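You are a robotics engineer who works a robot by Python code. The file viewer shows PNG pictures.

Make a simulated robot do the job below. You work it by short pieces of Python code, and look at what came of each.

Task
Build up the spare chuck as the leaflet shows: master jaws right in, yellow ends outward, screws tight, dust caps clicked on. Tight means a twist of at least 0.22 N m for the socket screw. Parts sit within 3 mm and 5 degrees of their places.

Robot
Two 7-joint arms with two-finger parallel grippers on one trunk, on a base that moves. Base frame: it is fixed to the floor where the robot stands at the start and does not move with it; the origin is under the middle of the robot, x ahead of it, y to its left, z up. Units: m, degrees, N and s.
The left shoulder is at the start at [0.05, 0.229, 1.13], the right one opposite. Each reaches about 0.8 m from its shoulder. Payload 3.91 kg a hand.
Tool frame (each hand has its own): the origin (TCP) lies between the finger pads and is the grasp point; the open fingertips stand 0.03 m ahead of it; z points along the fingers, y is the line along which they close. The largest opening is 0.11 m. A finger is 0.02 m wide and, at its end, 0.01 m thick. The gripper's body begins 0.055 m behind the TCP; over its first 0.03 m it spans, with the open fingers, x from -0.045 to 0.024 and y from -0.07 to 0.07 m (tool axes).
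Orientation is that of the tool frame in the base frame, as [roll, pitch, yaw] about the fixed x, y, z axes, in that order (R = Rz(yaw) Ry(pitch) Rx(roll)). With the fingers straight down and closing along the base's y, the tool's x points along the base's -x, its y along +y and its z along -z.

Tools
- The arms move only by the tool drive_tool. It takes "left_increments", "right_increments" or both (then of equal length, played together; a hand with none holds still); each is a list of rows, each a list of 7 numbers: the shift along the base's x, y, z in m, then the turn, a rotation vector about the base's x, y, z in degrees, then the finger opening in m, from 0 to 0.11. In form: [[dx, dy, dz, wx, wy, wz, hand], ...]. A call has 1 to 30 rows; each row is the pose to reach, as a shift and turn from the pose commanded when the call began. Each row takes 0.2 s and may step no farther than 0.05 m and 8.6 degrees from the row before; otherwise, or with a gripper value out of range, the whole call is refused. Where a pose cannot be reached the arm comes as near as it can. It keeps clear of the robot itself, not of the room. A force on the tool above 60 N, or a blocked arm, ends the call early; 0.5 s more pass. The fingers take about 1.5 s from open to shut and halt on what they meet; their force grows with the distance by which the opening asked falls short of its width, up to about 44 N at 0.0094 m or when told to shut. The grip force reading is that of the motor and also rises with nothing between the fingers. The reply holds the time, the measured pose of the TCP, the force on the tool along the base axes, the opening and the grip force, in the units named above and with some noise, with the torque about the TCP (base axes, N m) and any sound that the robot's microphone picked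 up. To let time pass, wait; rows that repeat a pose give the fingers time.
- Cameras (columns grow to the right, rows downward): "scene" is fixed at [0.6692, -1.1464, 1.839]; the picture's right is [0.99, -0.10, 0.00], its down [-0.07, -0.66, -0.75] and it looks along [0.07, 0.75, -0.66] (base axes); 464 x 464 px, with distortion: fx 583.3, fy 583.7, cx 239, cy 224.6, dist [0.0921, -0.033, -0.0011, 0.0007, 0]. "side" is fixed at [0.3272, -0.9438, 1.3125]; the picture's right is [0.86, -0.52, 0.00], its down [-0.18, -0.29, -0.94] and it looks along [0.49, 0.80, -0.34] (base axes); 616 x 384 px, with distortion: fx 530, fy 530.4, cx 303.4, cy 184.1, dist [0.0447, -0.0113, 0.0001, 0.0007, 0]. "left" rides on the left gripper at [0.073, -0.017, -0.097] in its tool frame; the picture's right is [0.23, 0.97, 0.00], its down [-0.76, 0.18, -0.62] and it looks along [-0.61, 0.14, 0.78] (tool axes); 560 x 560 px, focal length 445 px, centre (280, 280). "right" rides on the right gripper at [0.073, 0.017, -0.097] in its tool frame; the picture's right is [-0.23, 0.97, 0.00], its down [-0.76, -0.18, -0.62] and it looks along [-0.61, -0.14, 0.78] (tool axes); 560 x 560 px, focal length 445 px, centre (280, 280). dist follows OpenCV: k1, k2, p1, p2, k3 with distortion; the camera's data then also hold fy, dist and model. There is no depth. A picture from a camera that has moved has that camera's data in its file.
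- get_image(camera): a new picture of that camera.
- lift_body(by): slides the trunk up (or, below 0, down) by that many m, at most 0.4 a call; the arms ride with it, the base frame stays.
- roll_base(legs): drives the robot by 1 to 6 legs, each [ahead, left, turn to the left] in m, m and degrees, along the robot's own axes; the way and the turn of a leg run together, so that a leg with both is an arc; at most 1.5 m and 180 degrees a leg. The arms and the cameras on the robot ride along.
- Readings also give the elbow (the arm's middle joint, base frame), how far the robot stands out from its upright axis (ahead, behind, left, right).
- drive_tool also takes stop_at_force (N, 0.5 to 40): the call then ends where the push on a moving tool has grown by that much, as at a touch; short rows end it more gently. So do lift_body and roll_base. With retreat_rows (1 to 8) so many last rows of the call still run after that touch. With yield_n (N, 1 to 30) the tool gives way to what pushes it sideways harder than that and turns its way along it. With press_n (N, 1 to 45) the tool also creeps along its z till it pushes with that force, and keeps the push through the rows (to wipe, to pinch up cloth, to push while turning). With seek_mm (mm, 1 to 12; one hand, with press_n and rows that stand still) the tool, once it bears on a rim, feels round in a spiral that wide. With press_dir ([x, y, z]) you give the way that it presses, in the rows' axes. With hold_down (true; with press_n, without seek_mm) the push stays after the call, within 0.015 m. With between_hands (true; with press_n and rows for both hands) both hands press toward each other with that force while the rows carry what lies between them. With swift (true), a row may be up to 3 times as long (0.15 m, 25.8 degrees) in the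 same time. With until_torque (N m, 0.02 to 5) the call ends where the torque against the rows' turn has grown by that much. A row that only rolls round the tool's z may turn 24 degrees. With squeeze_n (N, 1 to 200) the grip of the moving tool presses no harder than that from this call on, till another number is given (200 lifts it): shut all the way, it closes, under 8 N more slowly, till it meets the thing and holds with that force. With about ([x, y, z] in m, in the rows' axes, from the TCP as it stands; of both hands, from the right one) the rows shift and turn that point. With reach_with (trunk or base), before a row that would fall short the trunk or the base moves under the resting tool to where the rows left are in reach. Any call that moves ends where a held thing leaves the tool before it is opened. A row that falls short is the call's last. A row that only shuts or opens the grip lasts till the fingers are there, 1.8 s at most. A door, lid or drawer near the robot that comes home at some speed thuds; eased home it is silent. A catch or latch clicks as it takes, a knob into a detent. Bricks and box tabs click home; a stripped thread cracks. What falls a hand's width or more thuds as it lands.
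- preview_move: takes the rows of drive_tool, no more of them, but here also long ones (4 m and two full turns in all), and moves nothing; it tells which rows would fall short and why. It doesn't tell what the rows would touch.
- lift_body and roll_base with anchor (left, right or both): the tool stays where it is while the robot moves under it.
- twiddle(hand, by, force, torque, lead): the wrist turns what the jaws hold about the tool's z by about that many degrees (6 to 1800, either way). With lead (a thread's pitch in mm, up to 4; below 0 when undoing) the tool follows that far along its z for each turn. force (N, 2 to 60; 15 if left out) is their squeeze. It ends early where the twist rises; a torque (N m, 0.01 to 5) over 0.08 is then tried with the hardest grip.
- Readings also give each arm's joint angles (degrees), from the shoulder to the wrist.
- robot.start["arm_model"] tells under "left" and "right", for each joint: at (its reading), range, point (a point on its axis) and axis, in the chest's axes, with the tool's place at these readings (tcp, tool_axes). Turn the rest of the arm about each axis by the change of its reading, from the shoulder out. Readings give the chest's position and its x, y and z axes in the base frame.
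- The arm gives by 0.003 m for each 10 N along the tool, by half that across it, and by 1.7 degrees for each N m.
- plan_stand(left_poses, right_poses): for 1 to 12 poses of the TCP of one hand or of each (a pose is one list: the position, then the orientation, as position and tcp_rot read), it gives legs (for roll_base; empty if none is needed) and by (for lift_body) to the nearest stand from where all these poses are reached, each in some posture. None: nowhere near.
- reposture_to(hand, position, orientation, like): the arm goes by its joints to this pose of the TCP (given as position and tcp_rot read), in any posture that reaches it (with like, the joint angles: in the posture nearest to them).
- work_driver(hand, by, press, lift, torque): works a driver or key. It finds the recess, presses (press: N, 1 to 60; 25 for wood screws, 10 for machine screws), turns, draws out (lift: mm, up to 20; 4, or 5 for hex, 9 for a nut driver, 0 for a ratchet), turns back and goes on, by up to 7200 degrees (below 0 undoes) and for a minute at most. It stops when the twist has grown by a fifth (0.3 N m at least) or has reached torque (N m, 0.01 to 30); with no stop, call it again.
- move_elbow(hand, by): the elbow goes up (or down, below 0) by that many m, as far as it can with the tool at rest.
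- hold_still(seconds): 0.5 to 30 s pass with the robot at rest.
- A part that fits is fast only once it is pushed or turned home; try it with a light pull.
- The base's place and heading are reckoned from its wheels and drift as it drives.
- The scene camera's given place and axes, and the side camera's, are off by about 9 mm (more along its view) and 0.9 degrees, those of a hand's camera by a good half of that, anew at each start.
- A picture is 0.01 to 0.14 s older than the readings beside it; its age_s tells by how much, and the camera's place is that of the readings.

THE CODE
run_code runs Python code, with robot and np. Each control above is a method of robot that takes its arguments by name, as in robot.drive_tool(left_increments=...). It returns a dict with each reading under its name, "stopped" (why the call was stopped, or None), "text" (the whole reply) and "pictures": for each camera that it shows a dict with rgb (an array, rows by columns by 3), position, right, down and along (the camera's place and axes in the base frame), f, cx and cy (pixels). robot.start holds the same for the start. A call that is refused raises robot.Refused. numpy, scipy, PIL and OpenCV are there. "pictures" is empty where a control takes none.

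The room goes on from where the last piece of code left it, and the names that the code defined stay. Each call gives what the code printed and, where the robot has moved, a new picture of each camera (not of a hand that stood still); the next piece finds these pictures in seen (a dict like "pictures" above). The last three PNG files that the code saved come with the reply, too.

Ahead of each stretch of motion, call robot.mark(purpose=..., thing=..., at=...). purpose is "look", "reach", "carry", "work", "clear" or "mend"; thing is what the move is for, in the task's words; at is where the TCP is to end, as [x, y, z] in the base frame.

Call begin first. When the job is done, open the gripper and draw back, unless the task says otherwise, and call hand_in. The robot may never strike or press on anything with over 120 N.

Request:
begin()

```text
The code runs in /workdir/runs/start0.
time: 0.0
left_position: [0.3807, 0.1679, 1.1108]
left_tcp_rot: [180.0, 0.0, 180.0]
left_wrist_force: [-0.8, 0.3, 0.7]
left_wrist_torque: [-0.03, 0.0, 0.02]
left_grip_width: 0.1098
left_gripper_force: 0.0
left_joint angles: [104.9, 44.2, -75.3, 111.6, -69.9, 108.8, -107.8]
left_elbow: [0.2765, 0.4322, 1.1953]
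right_position: [0.3897, -0.1464, 1.1291]
right_tcp_rot: [179.8, -0.1, 180.0]
right_wrist_force: [0.3, 0.3, 0.2]
right_wrist_torque: [-0.01, 0.02, -0.04]
right_grip_width: 0.11
right_gripper_force: 0.0
right_joint angles: [102.3, 37.5, -68.9, 106.2, -71.1, 114.0, -105.3]
right_elbow: [0.3042, -0.4039, 1.1927]
trunk travel left (down, up): [-0.35, 0.153]
robot x, y, heading: [-0.0014, -0.0048, 0.1]
stands out: [0.435, 0.295, 0.496, 0.47]
chest position: [-0.0001, 0.0006, 1.1291]
chest axes: [[1.0, 0.0, 0.0], [0.0, 1.0, 0.0], [0.0, 0.0, 1.0]]
at 0 s; pictures: scene, right, left, side
```

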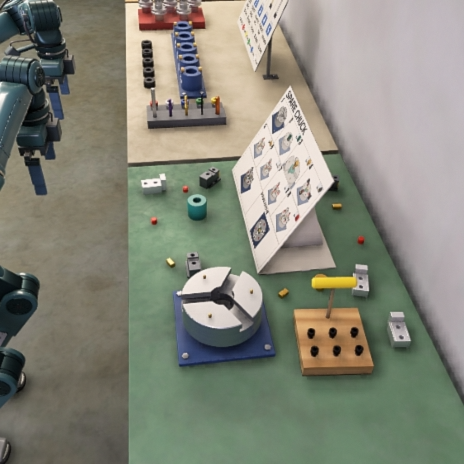

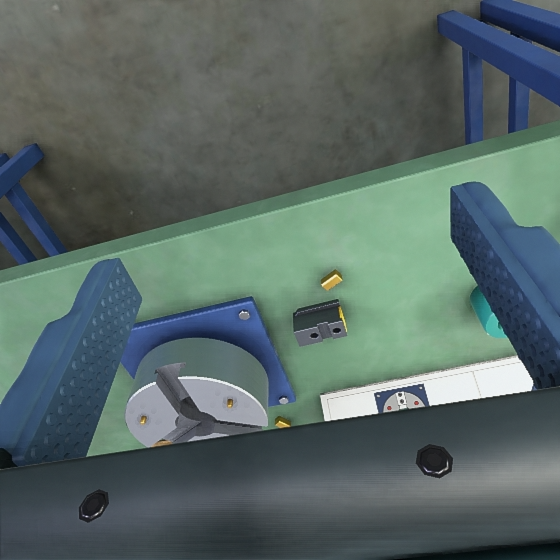

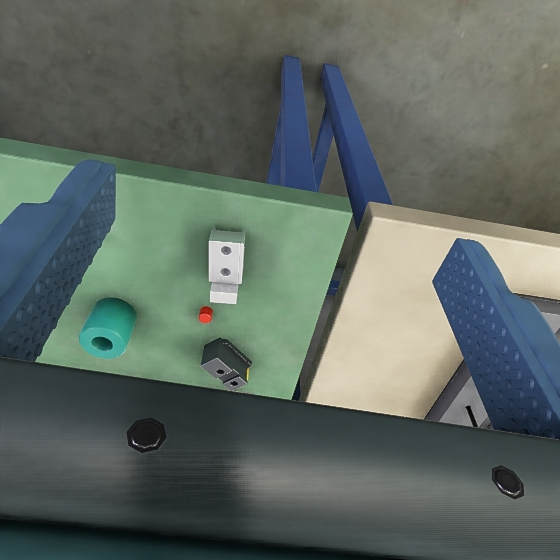

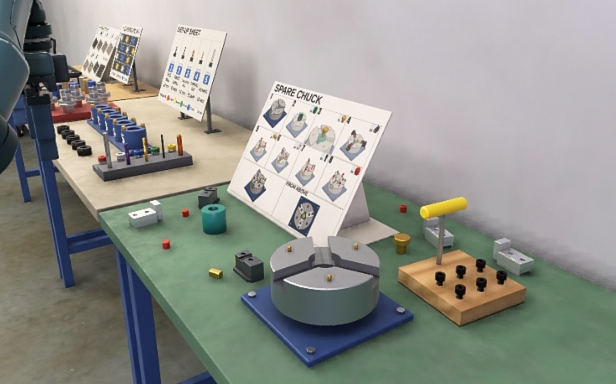

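```python
from PIL import Image
import cv2, os, json
print(robot.start.keys())
for k,v in robot.start['pictures'].items():
    print(k,{a:b for a,b in v.items() if a!='rgb'}, v['rgb'].shape)
print(robot.start['arm_model'])
def crop(p,box,s,name):
    im=Image.fromarray(p['rgb'] if isinstance(p,dict) else p).crop(box)
    im=im.resize((int(im.width*s),int(im.height*s)),Image.BICUBIC); im.save(name); return im
P=robot.start['pictures']
crop(P['side'],(220,70,410,250),6,'a.png')
crop(P['scene'],(125,150,425,390),4,'b.png')
crop(P['side'],(110,170,560,384),3,'c.png')
```

```text
dict_keys(['stopped', 'text', 'time', 'left_position', 'left_tcp_rot', 'left_wrist_force', 'left_wrist_torque', 'left_grip_width', 'left_gripper_force', 'left_joint angles', 'left_elbow', 'right_position', 'right_tcp_rot', 'right_wrist_force', 'right_wrist_torque', 'right_grip_width', 'right_gripper_force', 'right_joint angles', 'right_elbow', 'trunk travel left (down, up)', 'robot x, y, heading', 'stands out', 'chest position', 'chest axes', 'pictures', 'arm_model'])
scene {'position': array([ 0.6692, -1.1464,  1.839 ]), 'right': array([ 0.995 , -0.0997,  0.    ]), 'down': array([-0.0658, -0.6563, -0.7516]), 'along': array([ 0.0749,  0.7479, -0.6596]), 'f': 583.3, 'cx': 239.0, 'cy': 224.6, 'fy': 583.7, 'dist': array([ 0.0921, -0.033 , -0.0011,  0.0007,  0.    ]), 'model': 'radial', 'age_s': 0.033} (464, 464, 3)
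right {'position': array([ 0.3175, -0.1293,  1.2285]), 'right': array([2.289e-01, 9.734e-01, 3.000e-04]), 'down': array([ 0.7628, -0.1795,  0.6211]), 'along': array([ 0.6047, -0.142 , -0.7837]), 'f': 445.3, 'cx': 280.0, 'cy': 280.0, 'age_s': 0.024} (560, 560, 3)
left {'position': array([0.3085, 0.1522, 1.205 ]), 'right': array([-2.265e-01,  9.740e-01, -9.000e-04]), 'down': array([0.7612, 0.1776, 0.6238]), 'along': array([ 0.6077,  0.1406, -0.7816]), 'f': 445.3, 'cx': 280.0, 'cy': 280.0, 'age_s': 0.027} (560, 560, 3)
side {'position': array([ 0.3272, -0.9438,  1.3125]), 'right': array([ 0.8552, -0.5184,  0.    ]), 'down': array([-0.1787, -0.2947, -0.9387]), 'along': array([ 0.4866,  0.8028, -0.3447]), 'f': 530.0, 'cx': 303.4, 'cy': 184.1, 'fy': 530.4, 'dist': array([ 0.0447, -0.0113,  0.0001,  0.0007,  0.    ]), 'model': 'radial', 'age_s': 0.03} (384, 616, 3)
{'left': {'at': [104.94, 44.23, -75.25, 111.61, -69.92, 108.76, -107.84], 'range': [[-66.0, 170.0], [-23.0, 147.0], [-147.0, 147.0], [2.0, 144.0], [-164.0, 164.0], [-115.0, 115.0], [-172.0, 172.0]], 'point': [[0.05, 0.1646, 0.0], [0.05, 0.229, 0.0], [0.1144, 0.2939, 0.0172], [0.2764, 0.4314, 0.0657], [0.3214, 0.3527, 0.1031], [0.3805, 0.1689, 0.1689], [0.3806, 0.1689, 0.1139]], 'axis': [[0.0, -1.0, 0.0], [-0.2578, 0.0, 0.9662], [-0.6924, -0.6975, -0.1847], [0.4209, -0.1824, -0.8886], [-0.2899, 0.9011, -0.3223], [0.9518, 0.3067, 0.0015], [-0.0016, 0.0003, 1.0]], 'slides': [False, False, False, False, False, False, False], 'tcp': [0.3808, 0.1688, -0.0211], 'tool_axes': [[-1.0, -0.0005, -0.0016], [-0.0005, 1.0, -0.0003], [0.0016, -0.0003, -1.0]]}, 'right': {'at': [102.28, 37.51, -68.89, 106.24, -71.13, 113.96, -105.31], 'range': [[-66.0, 170.0], [-23.0, 147.0], [-147.0, 147.0], [2.0, 144.0], [-164.0, 164.0], [-115.0, 115.0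], [-172.0, 172.0]], 'point': [[0.05, -0.1646, 0.0], [0.05, -0.229, 0.0], [0.1221, -0.2856, 0.0157], [0.2999, -0.403, 0.0617], [0.3407, -0.326, 0.1067], [0.3902, -0.1463, 0.1896], [0.3901, -0.1462, 0.1346]], 'axis': [[0.0, -1.0, 0.0], [0.2126, 0.0, -0.9771], [0.7751, -0.6089, 0.1687], [-0.4127, -0.2857, 0.8649], [0.2425, 0.8808, 0.4067], [-0.9643, 0.2649, 0.0013], [-0.0011, 0.001, -1.0]], 'slides': [False, False, False, False, False, False, False], 'tcp': [0.39, -0.1461, -0.0004], 'tool_axes': [[-1.0, 0.0009, 0.0011], [0.0009, 1.0, 0.001], [-0.0011, 0.001, -1.0]]}}
at 0 s; pictures: a.png, b.png, c.png
```

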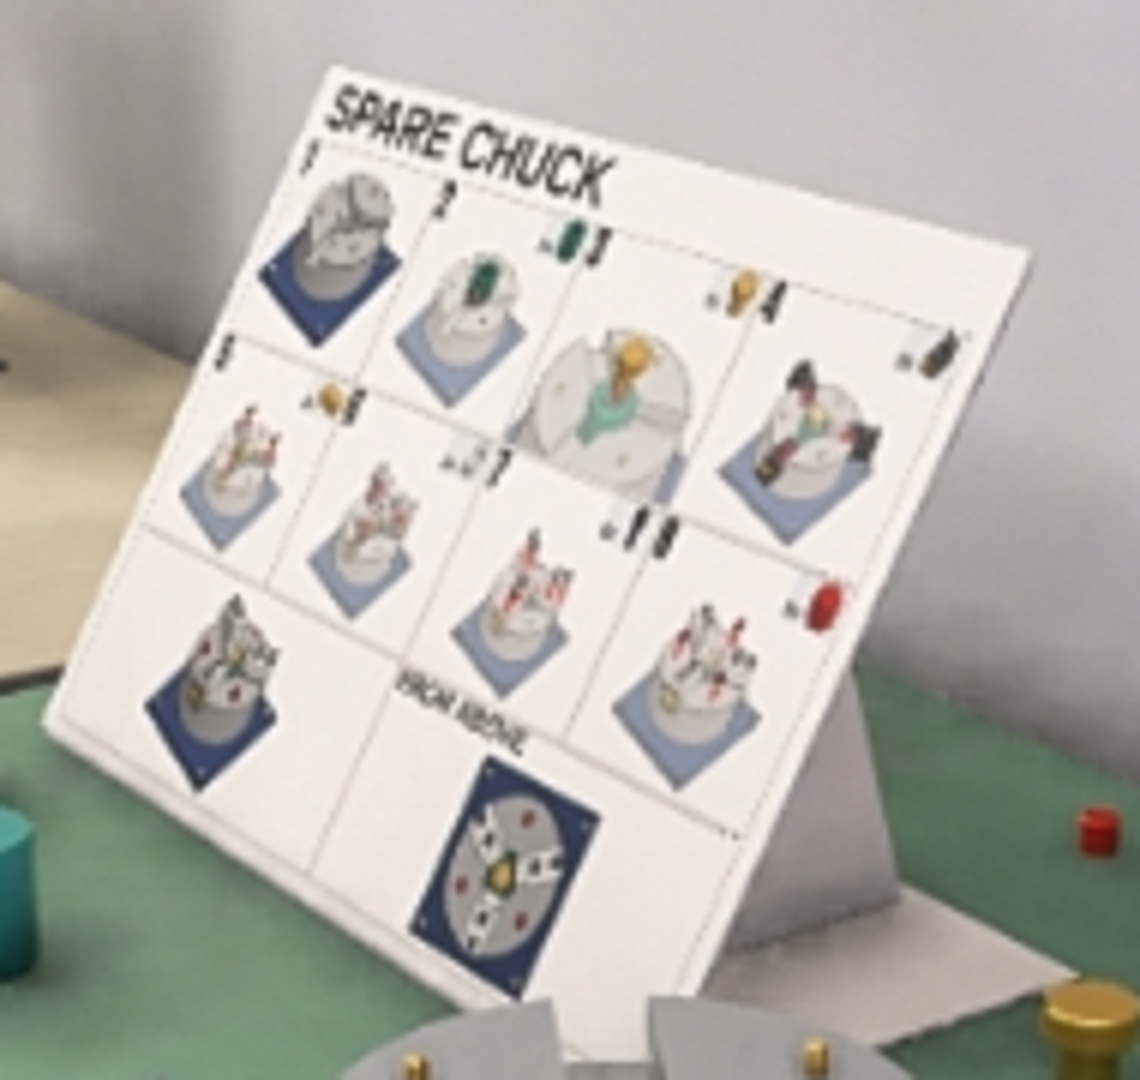

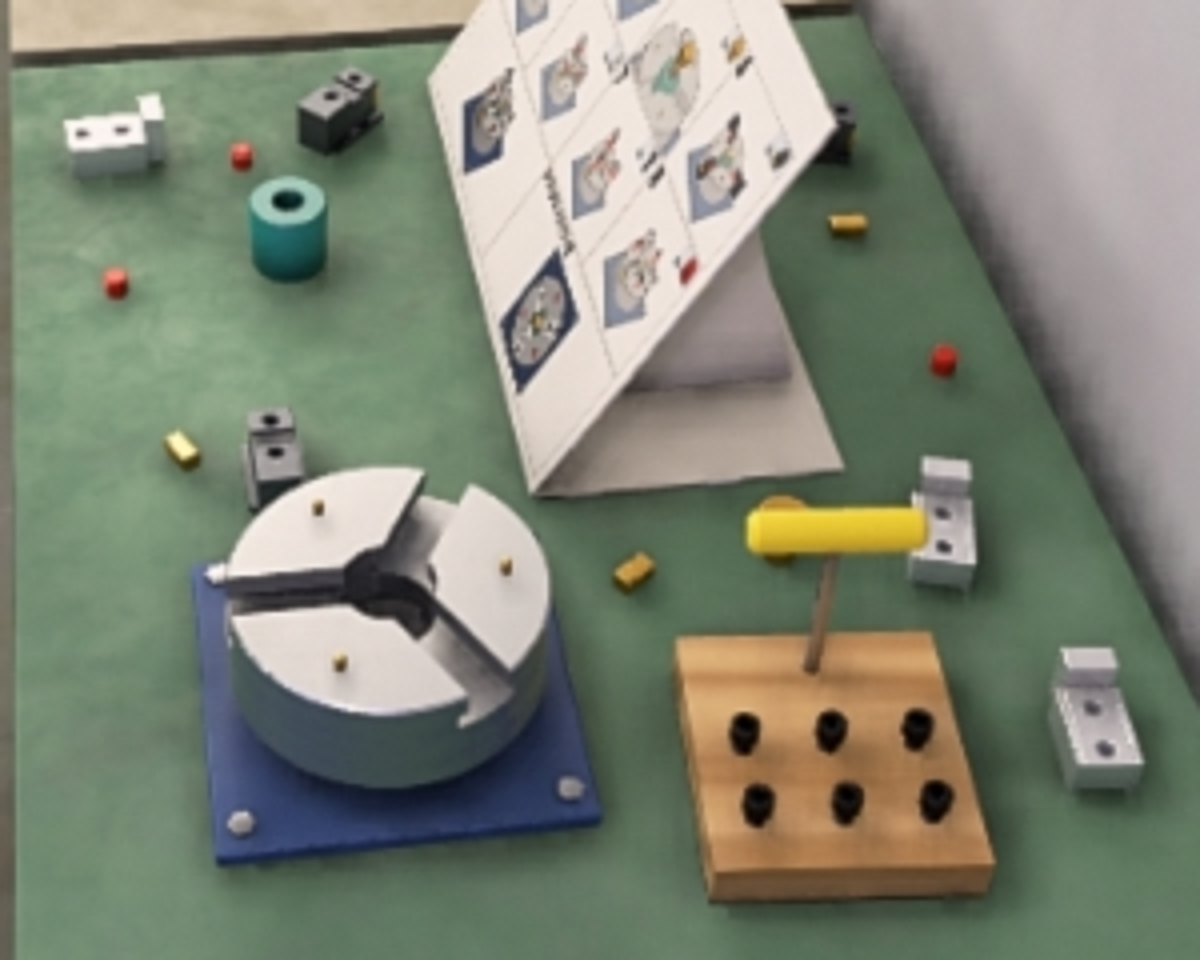

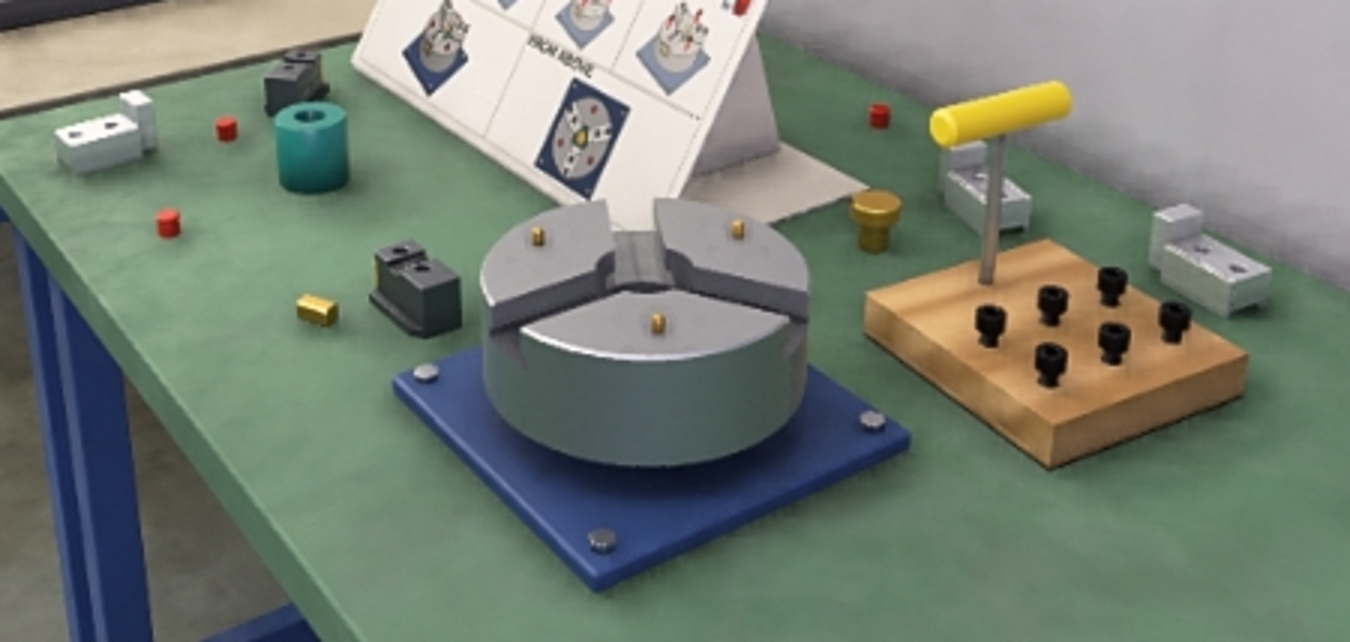

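```python
import time
def grab(cam,n=1):
    ims=[]
    for i in range(n):
        r=robot.get_image(camera=cam)
        p=r['pictures'][cam]
        ims.append(p['rgb'].astype(np.float32))
    p=dict(p); p['rgb']=np.clip(np.mean(ims,0)+0.5,0,255).astype(np.uint8)
    return p
r=robot.get_image(camera='side'); print(r.keys(), r['text'])
S0={c:grab(c,6) for c in ['scene','side','left','right']}
crop(S0['right'],(100,240,420,470),4,'a.png')
crop(S0['left'],(60,200,300,410),5,'b.png')
crop(S0['side'],(220,70,410,250),6,'c.png')
```

```text
dict_keys(['stopped', 'text', 'taken', 'pictures']) taken
at 0 s; pictures: a.png, b.png, c.png
```

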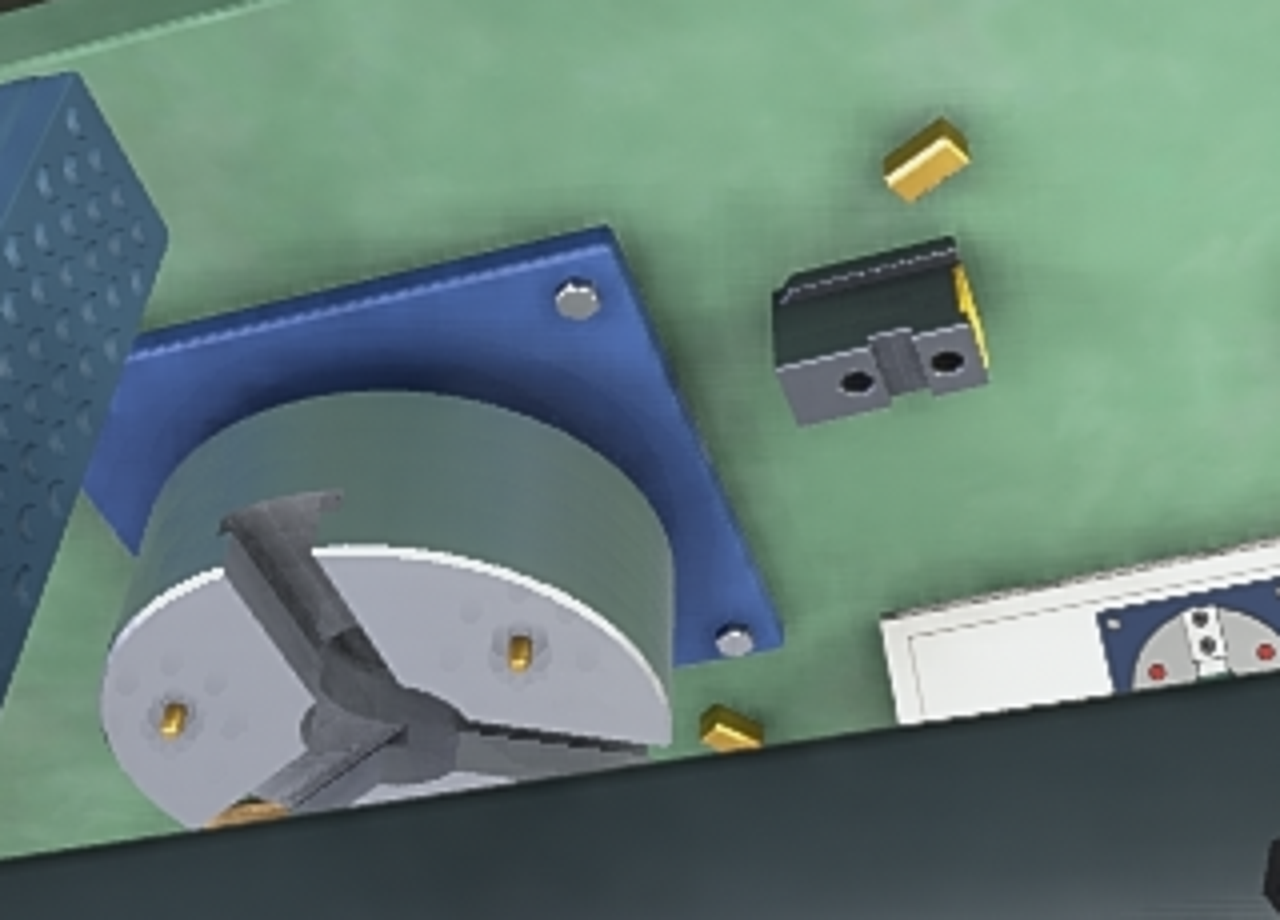

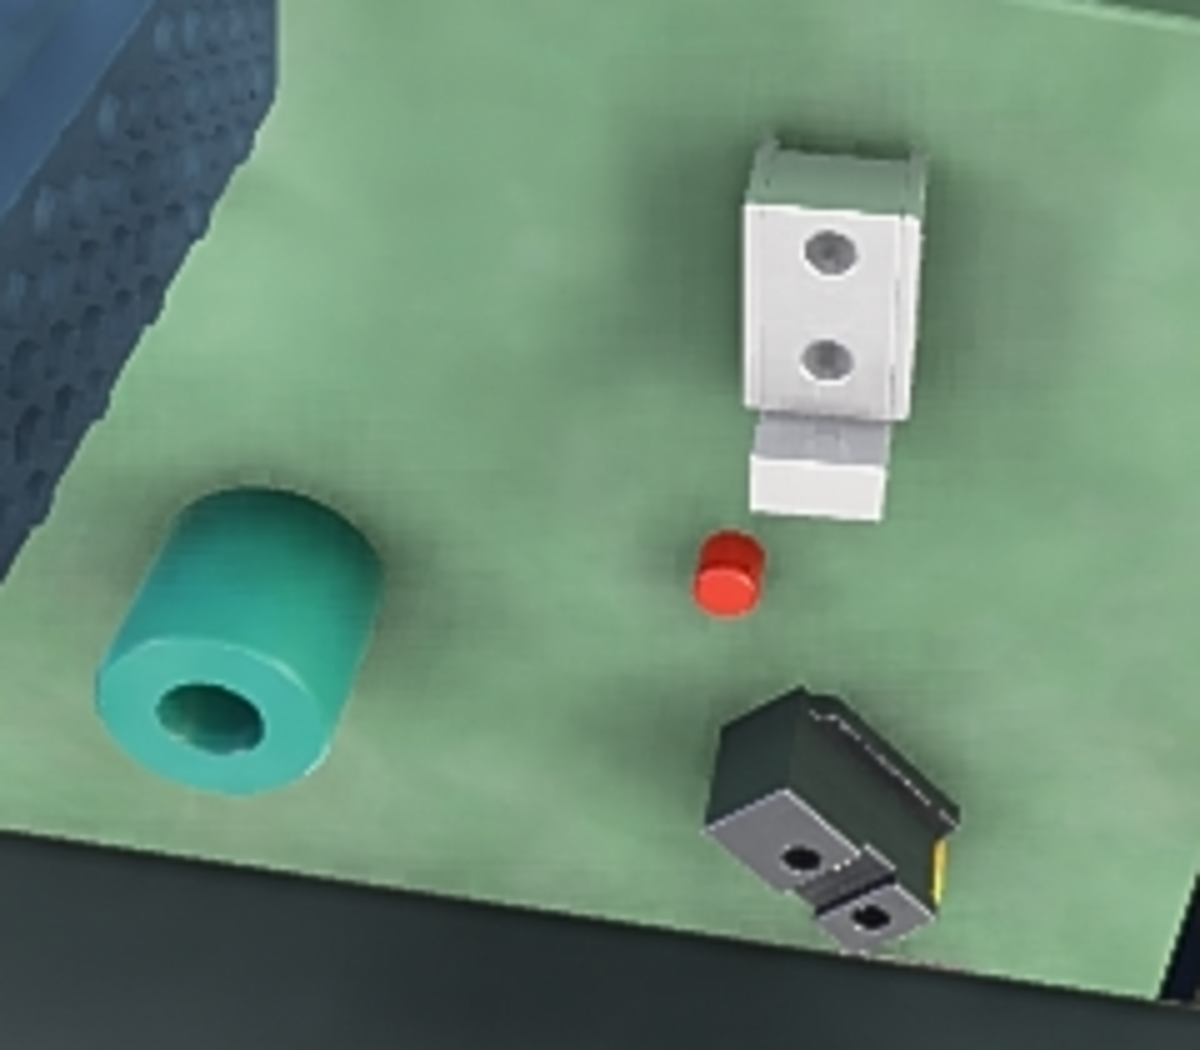

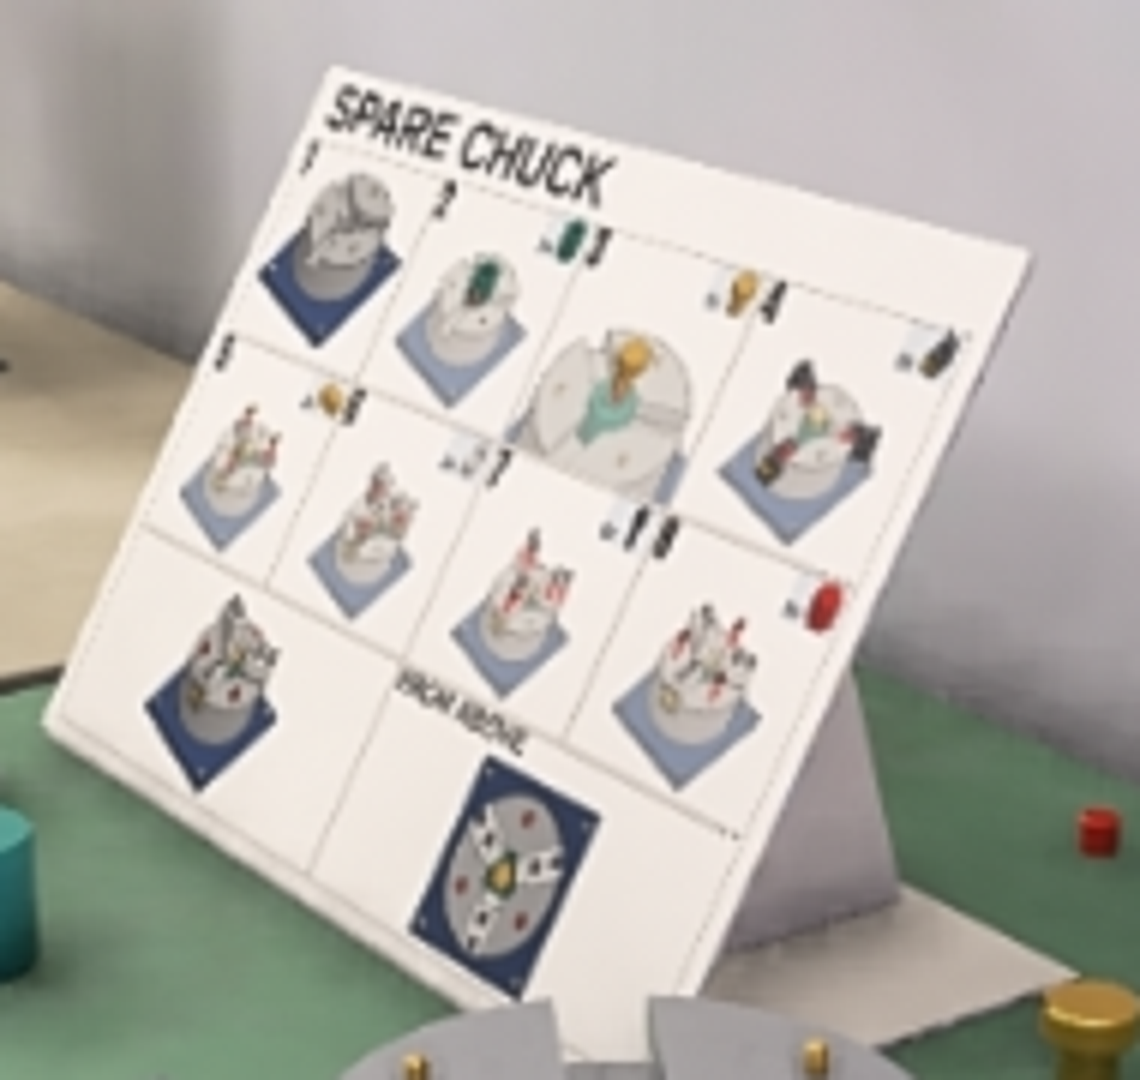

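```python
from scipy.spatial.transform import Rotation as Rot
from scipy.optimize import least_squares
def camR(p): 
    M=np.array([p['right'],p['down'],p['along']]).T
    u,s,vt=np.linalg.svd(M); return u@vt
def proj(p,X,R=None,t=None):
    R=camR(p) if R is None else R; t=np.array(p['position']) if t is None else t
    X=np.atleast_2d(X); c=(X-t)@R
    x=c[:,0]/c[:,2]; y=c[:,1]/c[:,2]
    if 'dist' in p:
        k1,k2,p1,p2,k3=p['dist']; r2=x*x+y*y; f=1+k1*r2+k2*r2**2+k3*r2**3
        x,y=x*f+2*p1*x*y+p2*(r2+2*x*x), y*f+p1*(r2+2*y*y)+2*p2*x*y
    return np.stack([p['f']*x+p['cx'],p.get('fy',p['f'])*y+p['cy']],1)
def ray(p,uv):
    x=(uv[0]-p['cx'])/p['f']; y=(uv[1]-p['cy'])/p.get('fy',p['f'])
    if 'dist' in p:
        x,y=cv2.undistortPoints(np.array([[[x,y]]],float),np.eye(3),np.array(p['dist'],float))[0,0]
    d=camR(p)@np.array([x,y,1.]); return np.array(p['position']),d/np.linalg.norm(d)
def onz(p,uv,z):
    o,d=ray(p,uv); return o+d*(z-o[2])/d[2]
def tri(lst):
    A=np.zeros((3,3)); b=np.zeros(3)
    for p,uv in lst:
        o,d=ray(p,uv); M=np.eye(3)-np.outer(d,d); A+=M; b+=M@o
    return np.linalg.solve(A,b)
def cc(o,s,d): return {k:np.array(o)+np.array(v)/s for k,v in d.items()}
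obs0={'scene':cc((125,150),4,dict(nA=(318,504),nB=(505,563),nC=(340,659),bNL=(241,823),bNR=(570,788),bFL=(216,573),bush=(288,200),cap1=(241,152),cap2=(116,278),cap3=(943,355),key1=(182,446),m1o=(270,420),m1i=(276,453),m2i=(330,96),m2o=(355,77),t1o=(84,133),t1i=(121,130),t3i=(1092,708),t3o=(1105,749),s1=(745,725),s2=(831,722),s3=(917,720),s4=(759,796),s5=(847,794),s6=(936,792),lf0=(535,495),lf1=(428,80),lf2=(836,125),wb0=(708,872),wb1=(993,862),wb2=(676,637),wb3=(932,632),pl0=(218,855))),
'side':cc((110,170),3,dict(nA=(538,231),nB=(738,224),nC=(658,318),bNL=(602,539),bNR=(872,419),bFL=(426,372),bush=(311,116),cap1=(227,122),cap2=(168,215),cap3=(879,109),key1=(317,303),m1o=(402,250),m1i=(422,268),t1o=(78,134),t1i=(110,126),t3i=(1206,250),t3o=(1235,268),s1=(990,313),s2=(1052,293),s3=(1112,274),s4=(1051,351),s5=(1114,330),s6=(1174,308),lf1=(352,62),wb0=(1052,424),wb1=(1248,353),wb2=(865,293),wb3=(1050,240),pl0=(598,580))),
'right':cc((100,240),4,dict(nA=(520,662),nC=(173,727),bFL=(577,300),m1o=(947,360),m1i=(856,381),key1=(930,170),lf0=(882,620))),
'left':cc((60,200),5,dict(t1o=(830,252),t1i=(827,359),cap1=(727,592),bush=(210,716),m2i=(800,858),m2o=(870,916)))}
obs0['side']['lf2']=np.array([220+1030/6,70+250/6])
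names=sorted({k for o in obs0.values() for k in o})
X0={k:tri([(S0[c],obs0[c][k]) for c in obs0 if k in obs0[c]]) for k in names}
cams=list(obs0)
def res(x):
    r=[]
    for i,c in enumerate(cams):
        d=x[i*6:i*6+6]; R=camR(S0[c])@Rot.from_rotvec(d[3:]).as_matrix(); t=S0[c]['position']+d[:3]
        sg=(0.006,0.009) if c in('scene','side') else (0.003,0.005)
        r+=list(d[:3]/sg[0])+list(d[3:]/sg[1])
        for k,uv in obs0[c].items():
            j=24+3*names.index(k); r+=list((proj(S0[c],x[j:j+3],R,t)[0]-uv)/0.5)
    g=lambda k:x[24+3*names.index(k):27+3*names.index(k)]
    for grp in [('nA','nB','nC'),('bNL','bNR','bFL'),('cap1','cap2','cap3'),('m1o','m1i','m2i','m2o'),('t1o','t1i','t3i','t3o'),('s1','s2','s3','s4','s5','s6'),('wb0','wb1','wb2','wb3')]:
        z=np.array([g(k)[2] for k in grp]); r+=list((z-z.mean())/0.0005)
    return np.array(r)
sol=least_squares(res,np.r_[np.zeros(24),np.concatenate([X0[k] for k in names])],loss='soft_l1')
np.set_printoptions(precision=4,suppress=True,linewidth=160)
print(sol.cost); 
for i,c in enumerate(cams): print(c,sol.x[i*6:i*6+3],np.degrees(sol.x[i*6+3:i*6+6]))
X1={k:sol.x[24+3*j:27+3*j] for j,k in enumerate(names)}
for k in names: print(k,X1[k],X0[k])
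def corr(p,d):
    q=dict(p); R=camR(p)@Rot.from_rotvec(d[3:]).as_matrix(); q['position']=p['position']+d[:3]; q['right'],q['down'],q['along']=R.T; return q
C0={c:corr(S0[c],sol.x[i*6:i*6+6]) for i,c in enumerate(cams)}
```

```text
19.2270925449292
scene [ 0.0014 -0.0019 -0.0005] [-0.2974  1.0345 -1.1487]
side [0.0057 0.0014 0.0033] [-0.6155 -0.023   0.1994]
right [-0.0068  0.0013 -0.0018] [0.2441 0.1836 0.4886]
left [ 0.0015 -0.0012  0.001 ] [-0.0882 -0.125  -0.1234]
bFL [ 0.6517 -0.2504  0.835 ] [ 0.6368 -0.2531  0.854 ]
bNL [ 0.6595 -0.4212  0.8348] [ 0.6361 -0.4409  0.8686]
bNR [ 0.8314 -0.4129  0.8348] [ 0.8012 -0.4329  0.8674]
bush [0.7054 0.041  0.8684] [0.6896 0.0439 0.8792]
cap1 [0.6781 0.1463 0.831 ] [0.661  0.1453 0.8444]
cap2 [0.5917 0.0163 0.8311] [ 0.573  -0.0101  0.8615]
cap3 [ 1.1151 -0.0954  0.8311] [ 1.0718 -0.1316  0.8667]
key1 [ 0.6327 -0.1405  0.8295] [ 0.6172 -0.1475  0.8509]
lf0 [ 0.8415 -0.1914  0.822 ] [ 0.8143 -0.1932  0.8462]
lf1 [0.816  0.2279 0.8241] [0.7893 0.1903 0.8576]
lf2 [ 0.9918 -0.18    1.0853] [ 0.9645 -0.2005  1.1026]
m1i [ 0.6877 -0.1739  0.8528] [ 0.6717 -0.1789  0.8718]
m1o [ 0.6861 -0.1465  0.8527] [ 0.6698 -0.1527  0.8725]
m2i [0.7415 0.1751 0.8528] [0.7138 0.175  0.8705]
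m2o [0.7599 0.1954 0.8528] [0.7321 0.1946 0.8704]
nA [ 0.7081 -0.2789  0.9186] [ 0.6934 -0.2793  0.933 ]
nB [ 0.8039 -0.3287  0.9186] [ 0.7778 -0.3482  0.9446]
nC [ 0.7131 -0.3865  0.9185] [ 0.6997 -0.3847  0.9313]
pl0 [ 0.6478 -0.4356  0.8267] [ 0.6243 -0.4556  0.8627]
s1 [ 0.9235 -0.4017  0.8643] [ 0.8905 -0.4215  0.8941]
s2 [ 0.9689 -0.4035  0.8643] [ 0.9338 -0.4237  0.8944]
s3 [ 1.0144 -0.4057  0.8643] [ 0.9769 -0.4264  0.8949]
s4 [ 0.9221 -0.4467  0.8644] [ 0.8885 -0.4653  0.8947]
s5 [ 0.967  -0.4489  0.8643] [ 0.9315 -0.4676  0.8946]
s6 [ 1.0126 -0.4505  0.8644] [ 0.9747 -0.4699  0.8952]
t1i [0.5953 0.1583 0.8431] [0.5792 0.1576 0.8578]
t1o [0.5694 0.1549 0.843 ] [0.5545 0.1545 0.8582]
t3i [ 1.1183 -0.3892  0.8432] [ 1.0736 -0.4133  0.8775]
t3o [ 1.1159 -0.4139  0.843 ] [ 1.073  -0.4354  0.8748]
wb0 [ 0.8927 -0.4769  0.8463] [ 0.8584 -0.4962  0.8802]
wb1 [ 1.0363 -0.4823  0.8461] [ 0.997  -0.5002  0.8774]
wb2 [ 0.9017 -0.3253  0.846 ] [ 0.8697 -0.3479  0.8772]
wb3 [ 1.0441 -0.3333  0.846 ] [ 1.0053 -0.3569  0.8777]
at 0 s; pictures: none, as the robot has not moved
```

```python
def warp(p,O,U,V,w,h):
    # O top-left 3D, U,V 3D step per pixel
    gx,gy=np.meshgrid(np.arange(w)+.5,np.arange(h)+.5)
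    X=O+gx.reshape(-1,1)*U+gy.reshape(-1,1)*V
    uv=proj(p,X)-0.5
    return cv2.remap(p['rgb'],uv[:,0].reshape(h,w).astype(np.float32),uv[:,1].reshape(h,w).astype(np.float32),cv2.INTER_CUBIC)
def topview(p,z,x0,x1,y0,y1,mmpp=0.5,grid=0.02,name=None):
    # image: up=+x, left=+y
    s=mmpp/1000; w=int(round((y1-y0)/s)); h=int(round((x1-x0)/s))
    im=warp(p,np.array([x1,y1,z]),np.array([0,-s,0]),np.array([-s,0,0]),w,h).copy()
    if grid:
        for x in np.arange(np.ceil(x0/grid)*grid,x1,grid):
            r=int(round((x1-x)/s)); cv2.line(im,(0,r),(8,r),(255,255,0),1); cv2.putText(im,'%.3f'%x,(10,r+4),0,0.4,(255,255,0),1)
            for y in np.arange(np.ceil(y0/grid)*grid,y1,grid):
                c=int(round((y1-y)/s)); cv2.circle(im,(c,r),1,(255,0,255),-1)
        for y in np.arange(np.ceil(y0/grid)*grid,y1,grid):
            c=int(round((y1-y)/s)); cv2.line(im,(c,0),(c,8),(255,255,0),1); cv2.putText(im,'%.3f'%y,(c-20,20),0,0.4,(255,255,0),1)
    if name: Image.fromarray(im).save(name)
    return im
a,b,c_=X1['lf0'],X1['lf1'],X1['lf2']
TL=c_+(b-a); W=1260; H=int(W*np.linalg.norm(c_-a)/np.linalg.norm(b-a))
Image.fromarray(warp(C0['side'],TL,(a-b)/W,(a-c_)/H,W,H)).save('a.png')
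Image.fromarray(warp(C0['scene'],TL,(a-b)/W,(a-c_)/H,W,H)).save('b.png')
topview(C0['scene'],0.83,0.45,1.25,-0.6,0.35,0.75,0.05,'c.png');
```

```text
at 0 s; pictures: a.png, b.png, c.png
```

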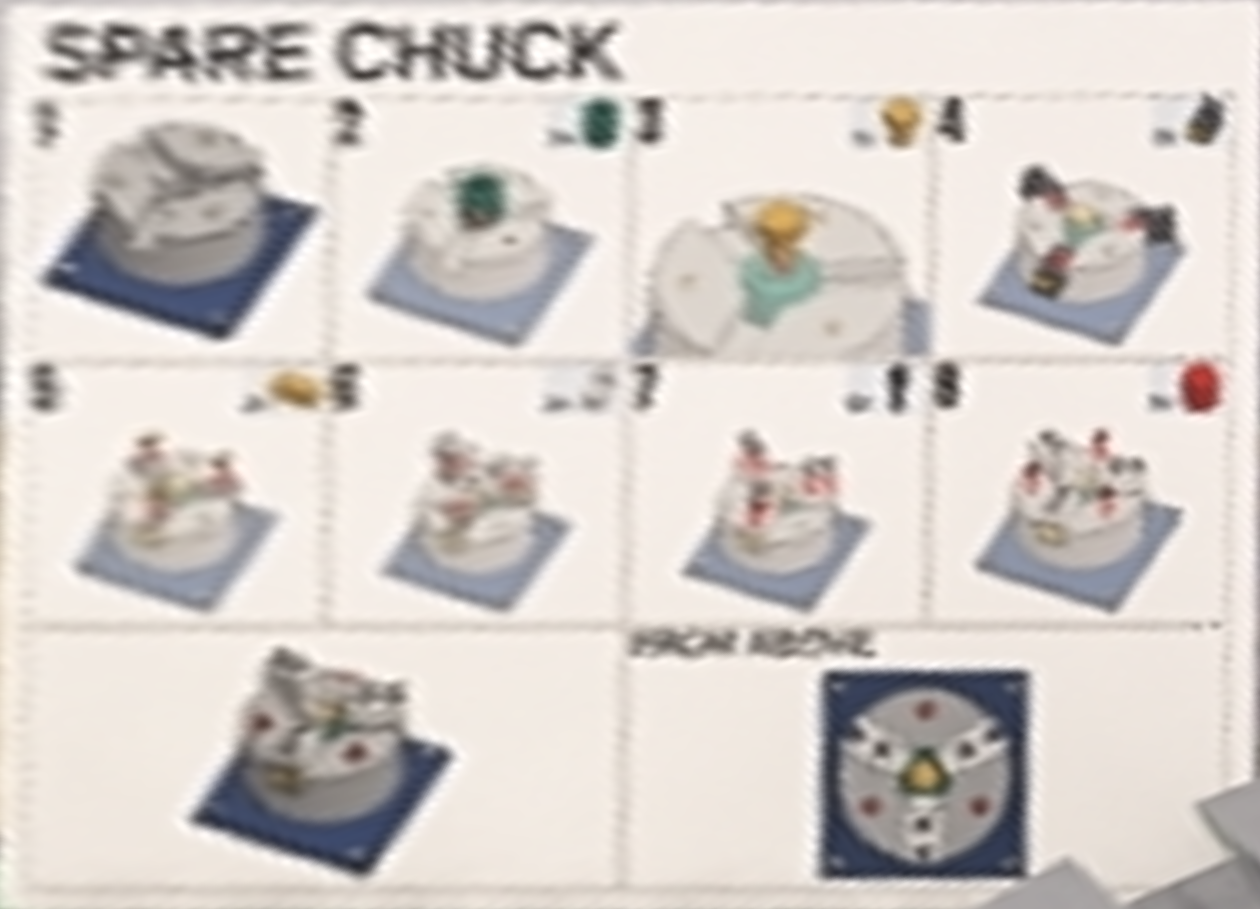

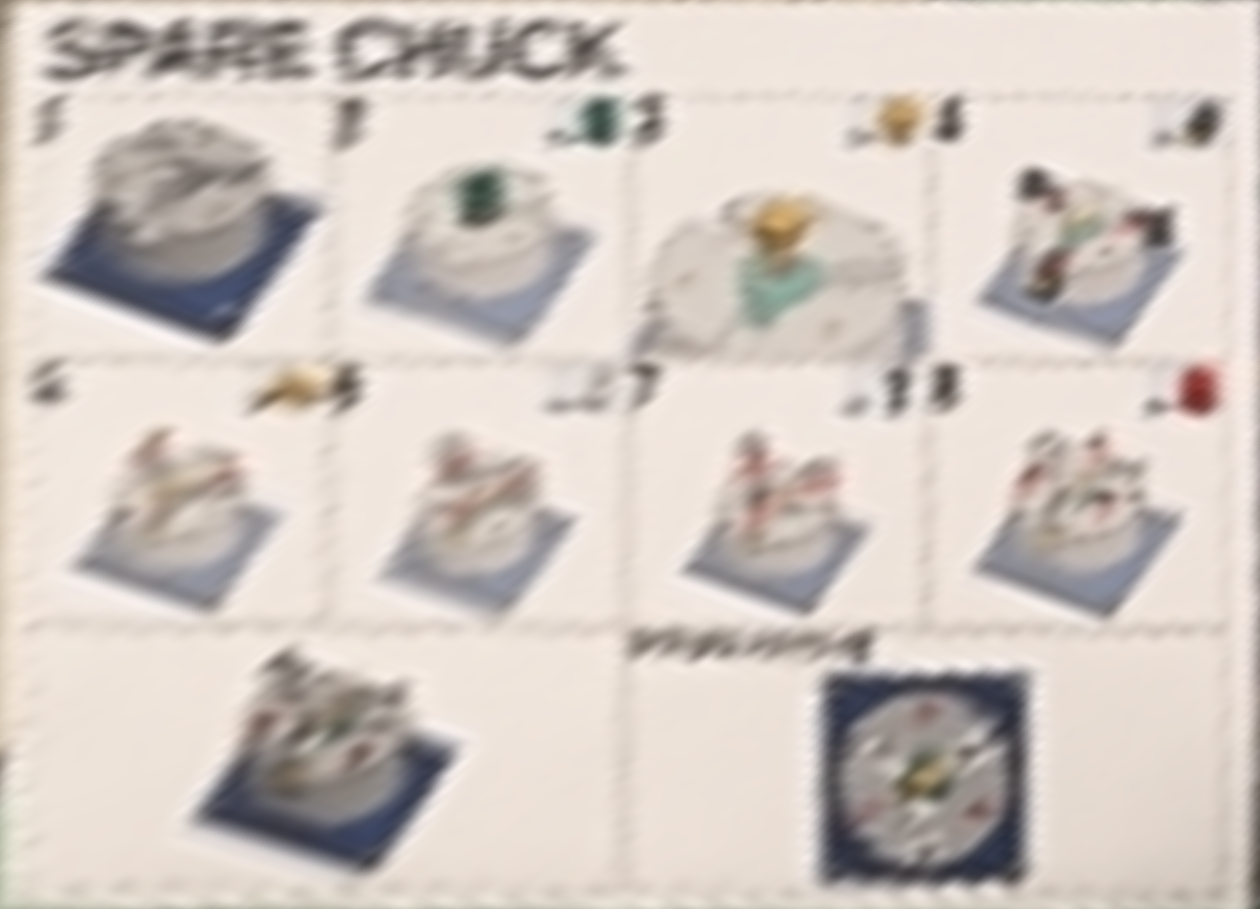

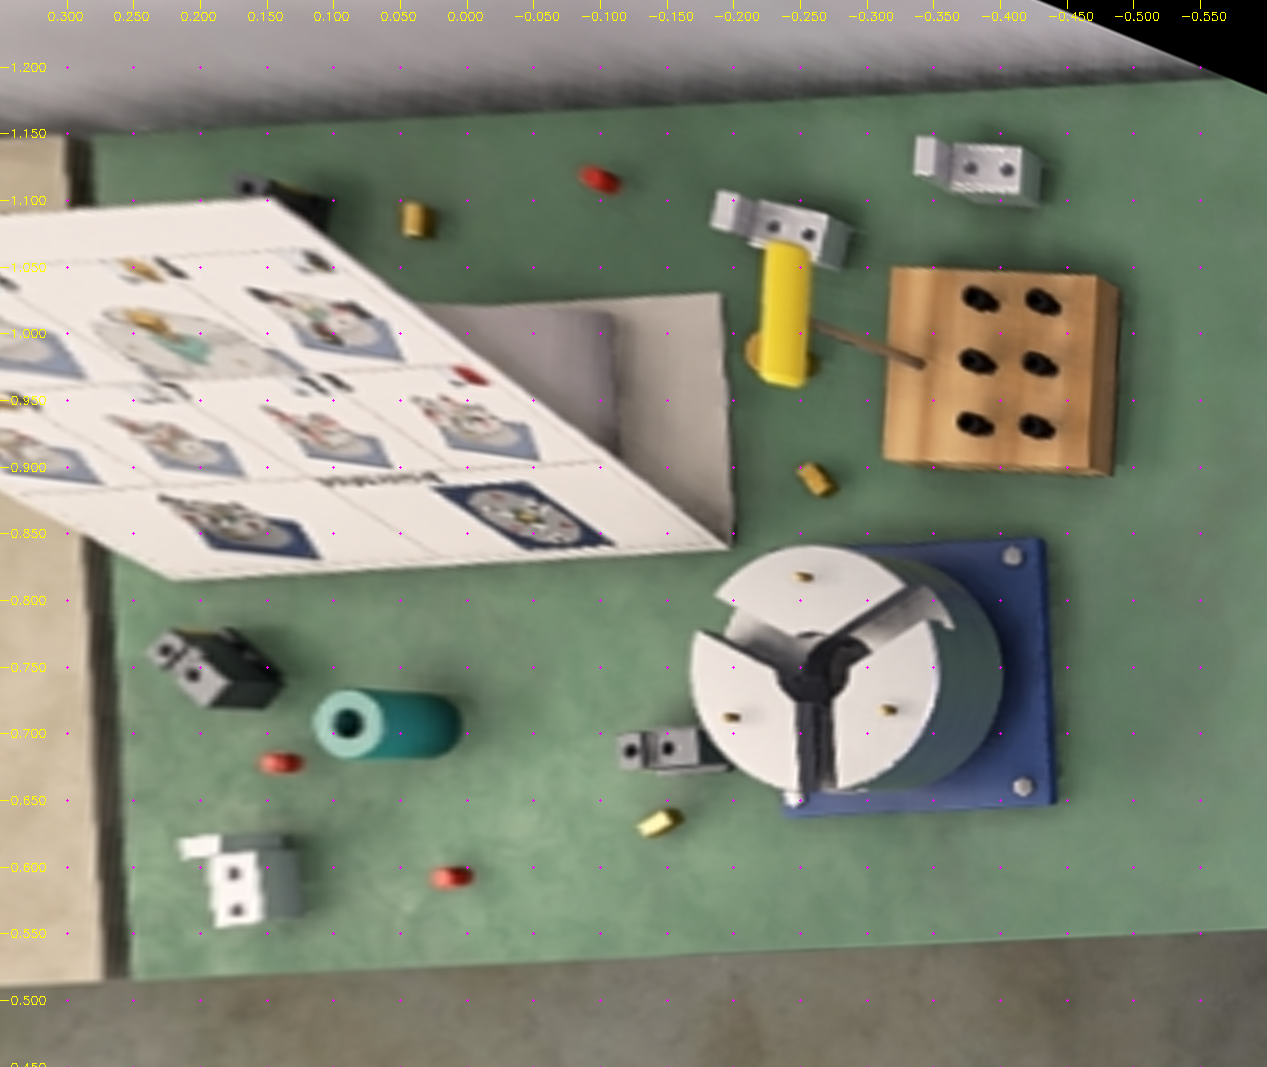

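```python
crop(S0['scene'],(0,0,200,464),2.5,'a.png')
crop(S0['side'],(0,0,300,384),3,'b.png')
for nm,pos in dict(m3=[1.09,0.11,0.865],cap3=[1.115,-0.095,0.855],t3=[1.118,-0.39,0.86],s6=[1.013,-0.45,0.885],chuck=[0.742,-0.331,0.95]).items():
    for hand in('left','right'):
        for rpy in ([180,0,180],[180,0,90],[180,0,-90]):
            try:
                r=robot.plan_stand(**{hand+'_poses':[pos+rpy]}); print(nm,hand,rpy,r['text'])
            except Exception as e: print(nm,hand,e)
```

```text
m3 left [180, 0, 180] legs: [[0.3, 0.0, 0.0], [0.0, 0.0, -60.0]]
by: 0.0
m3 left [180, 0, 90] legs: [[0.3, 0.0, 0.0], [0.0, 0.0, -60.0]]
by: 0.0
m3 left [180, 0, -90] legs: [[0.3, 0.0, 0.0], [0.0, 0.0, -60.0]]
by: 0.0
m3 right [180, 0, 180] legs: [[0.375, -0.075, 0.0], [0.0, 0.0, 90.0]]
by: -0.2
m3 right [180, 0, 90] legs: [[0.375, -0.075, 0.0], [0.0, 0.0, 90.0]]
by: -0.2
m3 right [180, 0, -90] legs: [[0.375, -0.075, 0.0], [0.0, 0.0, 90.0]]
by: -0.2
cap3 left [180, 0, 180] legs: [[0.375, -0.075, 0.0], [0.0, 0.0, -90.0]]
by: -0.2
cap3 left [180, 0, 90] legs: [[0.375, -0.075, 0.0], [0.0, 0.0, -90.0]]
by: -0.2
cap3 left [180, 0, -90] legs: [[0.375, -0.075, 0.0], [0.0, 0.0, -90.0]]
by: -0.2
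cap3 right [180, 0, 180] legs: [[0.375, -0.15, 0.0], [0.0, 0.0, 90.0]]
by: -0.2
cap3 right [180, 0, 90] legs: [[0.375, -0.15, 0.0], [0.0, 0.0, 90.0]]
by: -0.2
cap3 right [180, 0, -90] legs: [[0.375, -0.15, 0.0], [0.0, 0.0, 90.0]]
by: -0.2
t3 left [180, 0, 180] legs: [[0.375, -0.3, 0.0], [0.0, 0.0, -90.0]]
by: -0.2
t3 left [180, 0, 90] legs: [[0.375, -0.3, 0.0], [0.0, 0.0, -90.0]]
by: -0.2
t3 left [180, 0, -90] legs: [[0.375, -0.3, 0.0], [0.0, 0.0, -90.0]]
by: -0.2
t3 right [180, 0, 180] legs: [[0.375, -0.375, 0.0], [0.0, 0.0, 90.0]]
by: -0.2
t3 right [180, 0, 90] legs: [[0.375, -0.375, 0.0], [0.0, 0.0, 90.0]]
by: -0.2
t3 right [180, 0, -90] legs: [[0.375, -0.375, 0.0], [0.0, 0.0, 90.0]]
by: -0.2
s6 left [180, 0, 180] legs: [[0.3, -0.45, 0.0], [0.0, 0.0, -60.0]]
by: 0.0
s6 left [180, 0, 90] legs: [[0.3, -0.45, 0.0], [0.0, 0.0, -60.0]]
by: 0.0
s6 left [180, 0, -90] legs: [[0.3, -0.45, 0.0], [0.0, 0.0, -60.0]]
by: 0.0
s6 right [180, 0, 180] legs: [[0.3, -0.375, 0.0], [0.0, 0.0, 60.0]]
by: 0.0
s6 right [180, 0, 90] legs: [[0.3, -0.375, 0.0], [0.0, 0.0, 60.0]]
by: 0.0
s6 right [180, 0, -90] legs: [[0.3, -0.375, 0.0], [0.0, 0.0, 60.0]]
by: 0.0
chuck left [180, 0, 180] legs: [[0.3, -0.3, 0.0]]
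by: 0.0
chuck left [180, 0, 90] legs: [[0.3, -0.3, 0.0]]
by: 0.0
chuck left [180, 0, -90] legs: [[0.3, -0.3, 0.0]]
by: 0.0
chuck right [180, 0, 180] legs: [[0.225, 0.0, 0.0]]
by: 0.0
chuck right [180, 0, 90] legs: [[0.225, 0.0, 0.0]]
by: 0.0
chuck right [180, 0, -90] legs: [[0.225, 0.0, 0.0]]
by: 0.0
at 0 s; pictures: scene, side, a.png, b.png
```

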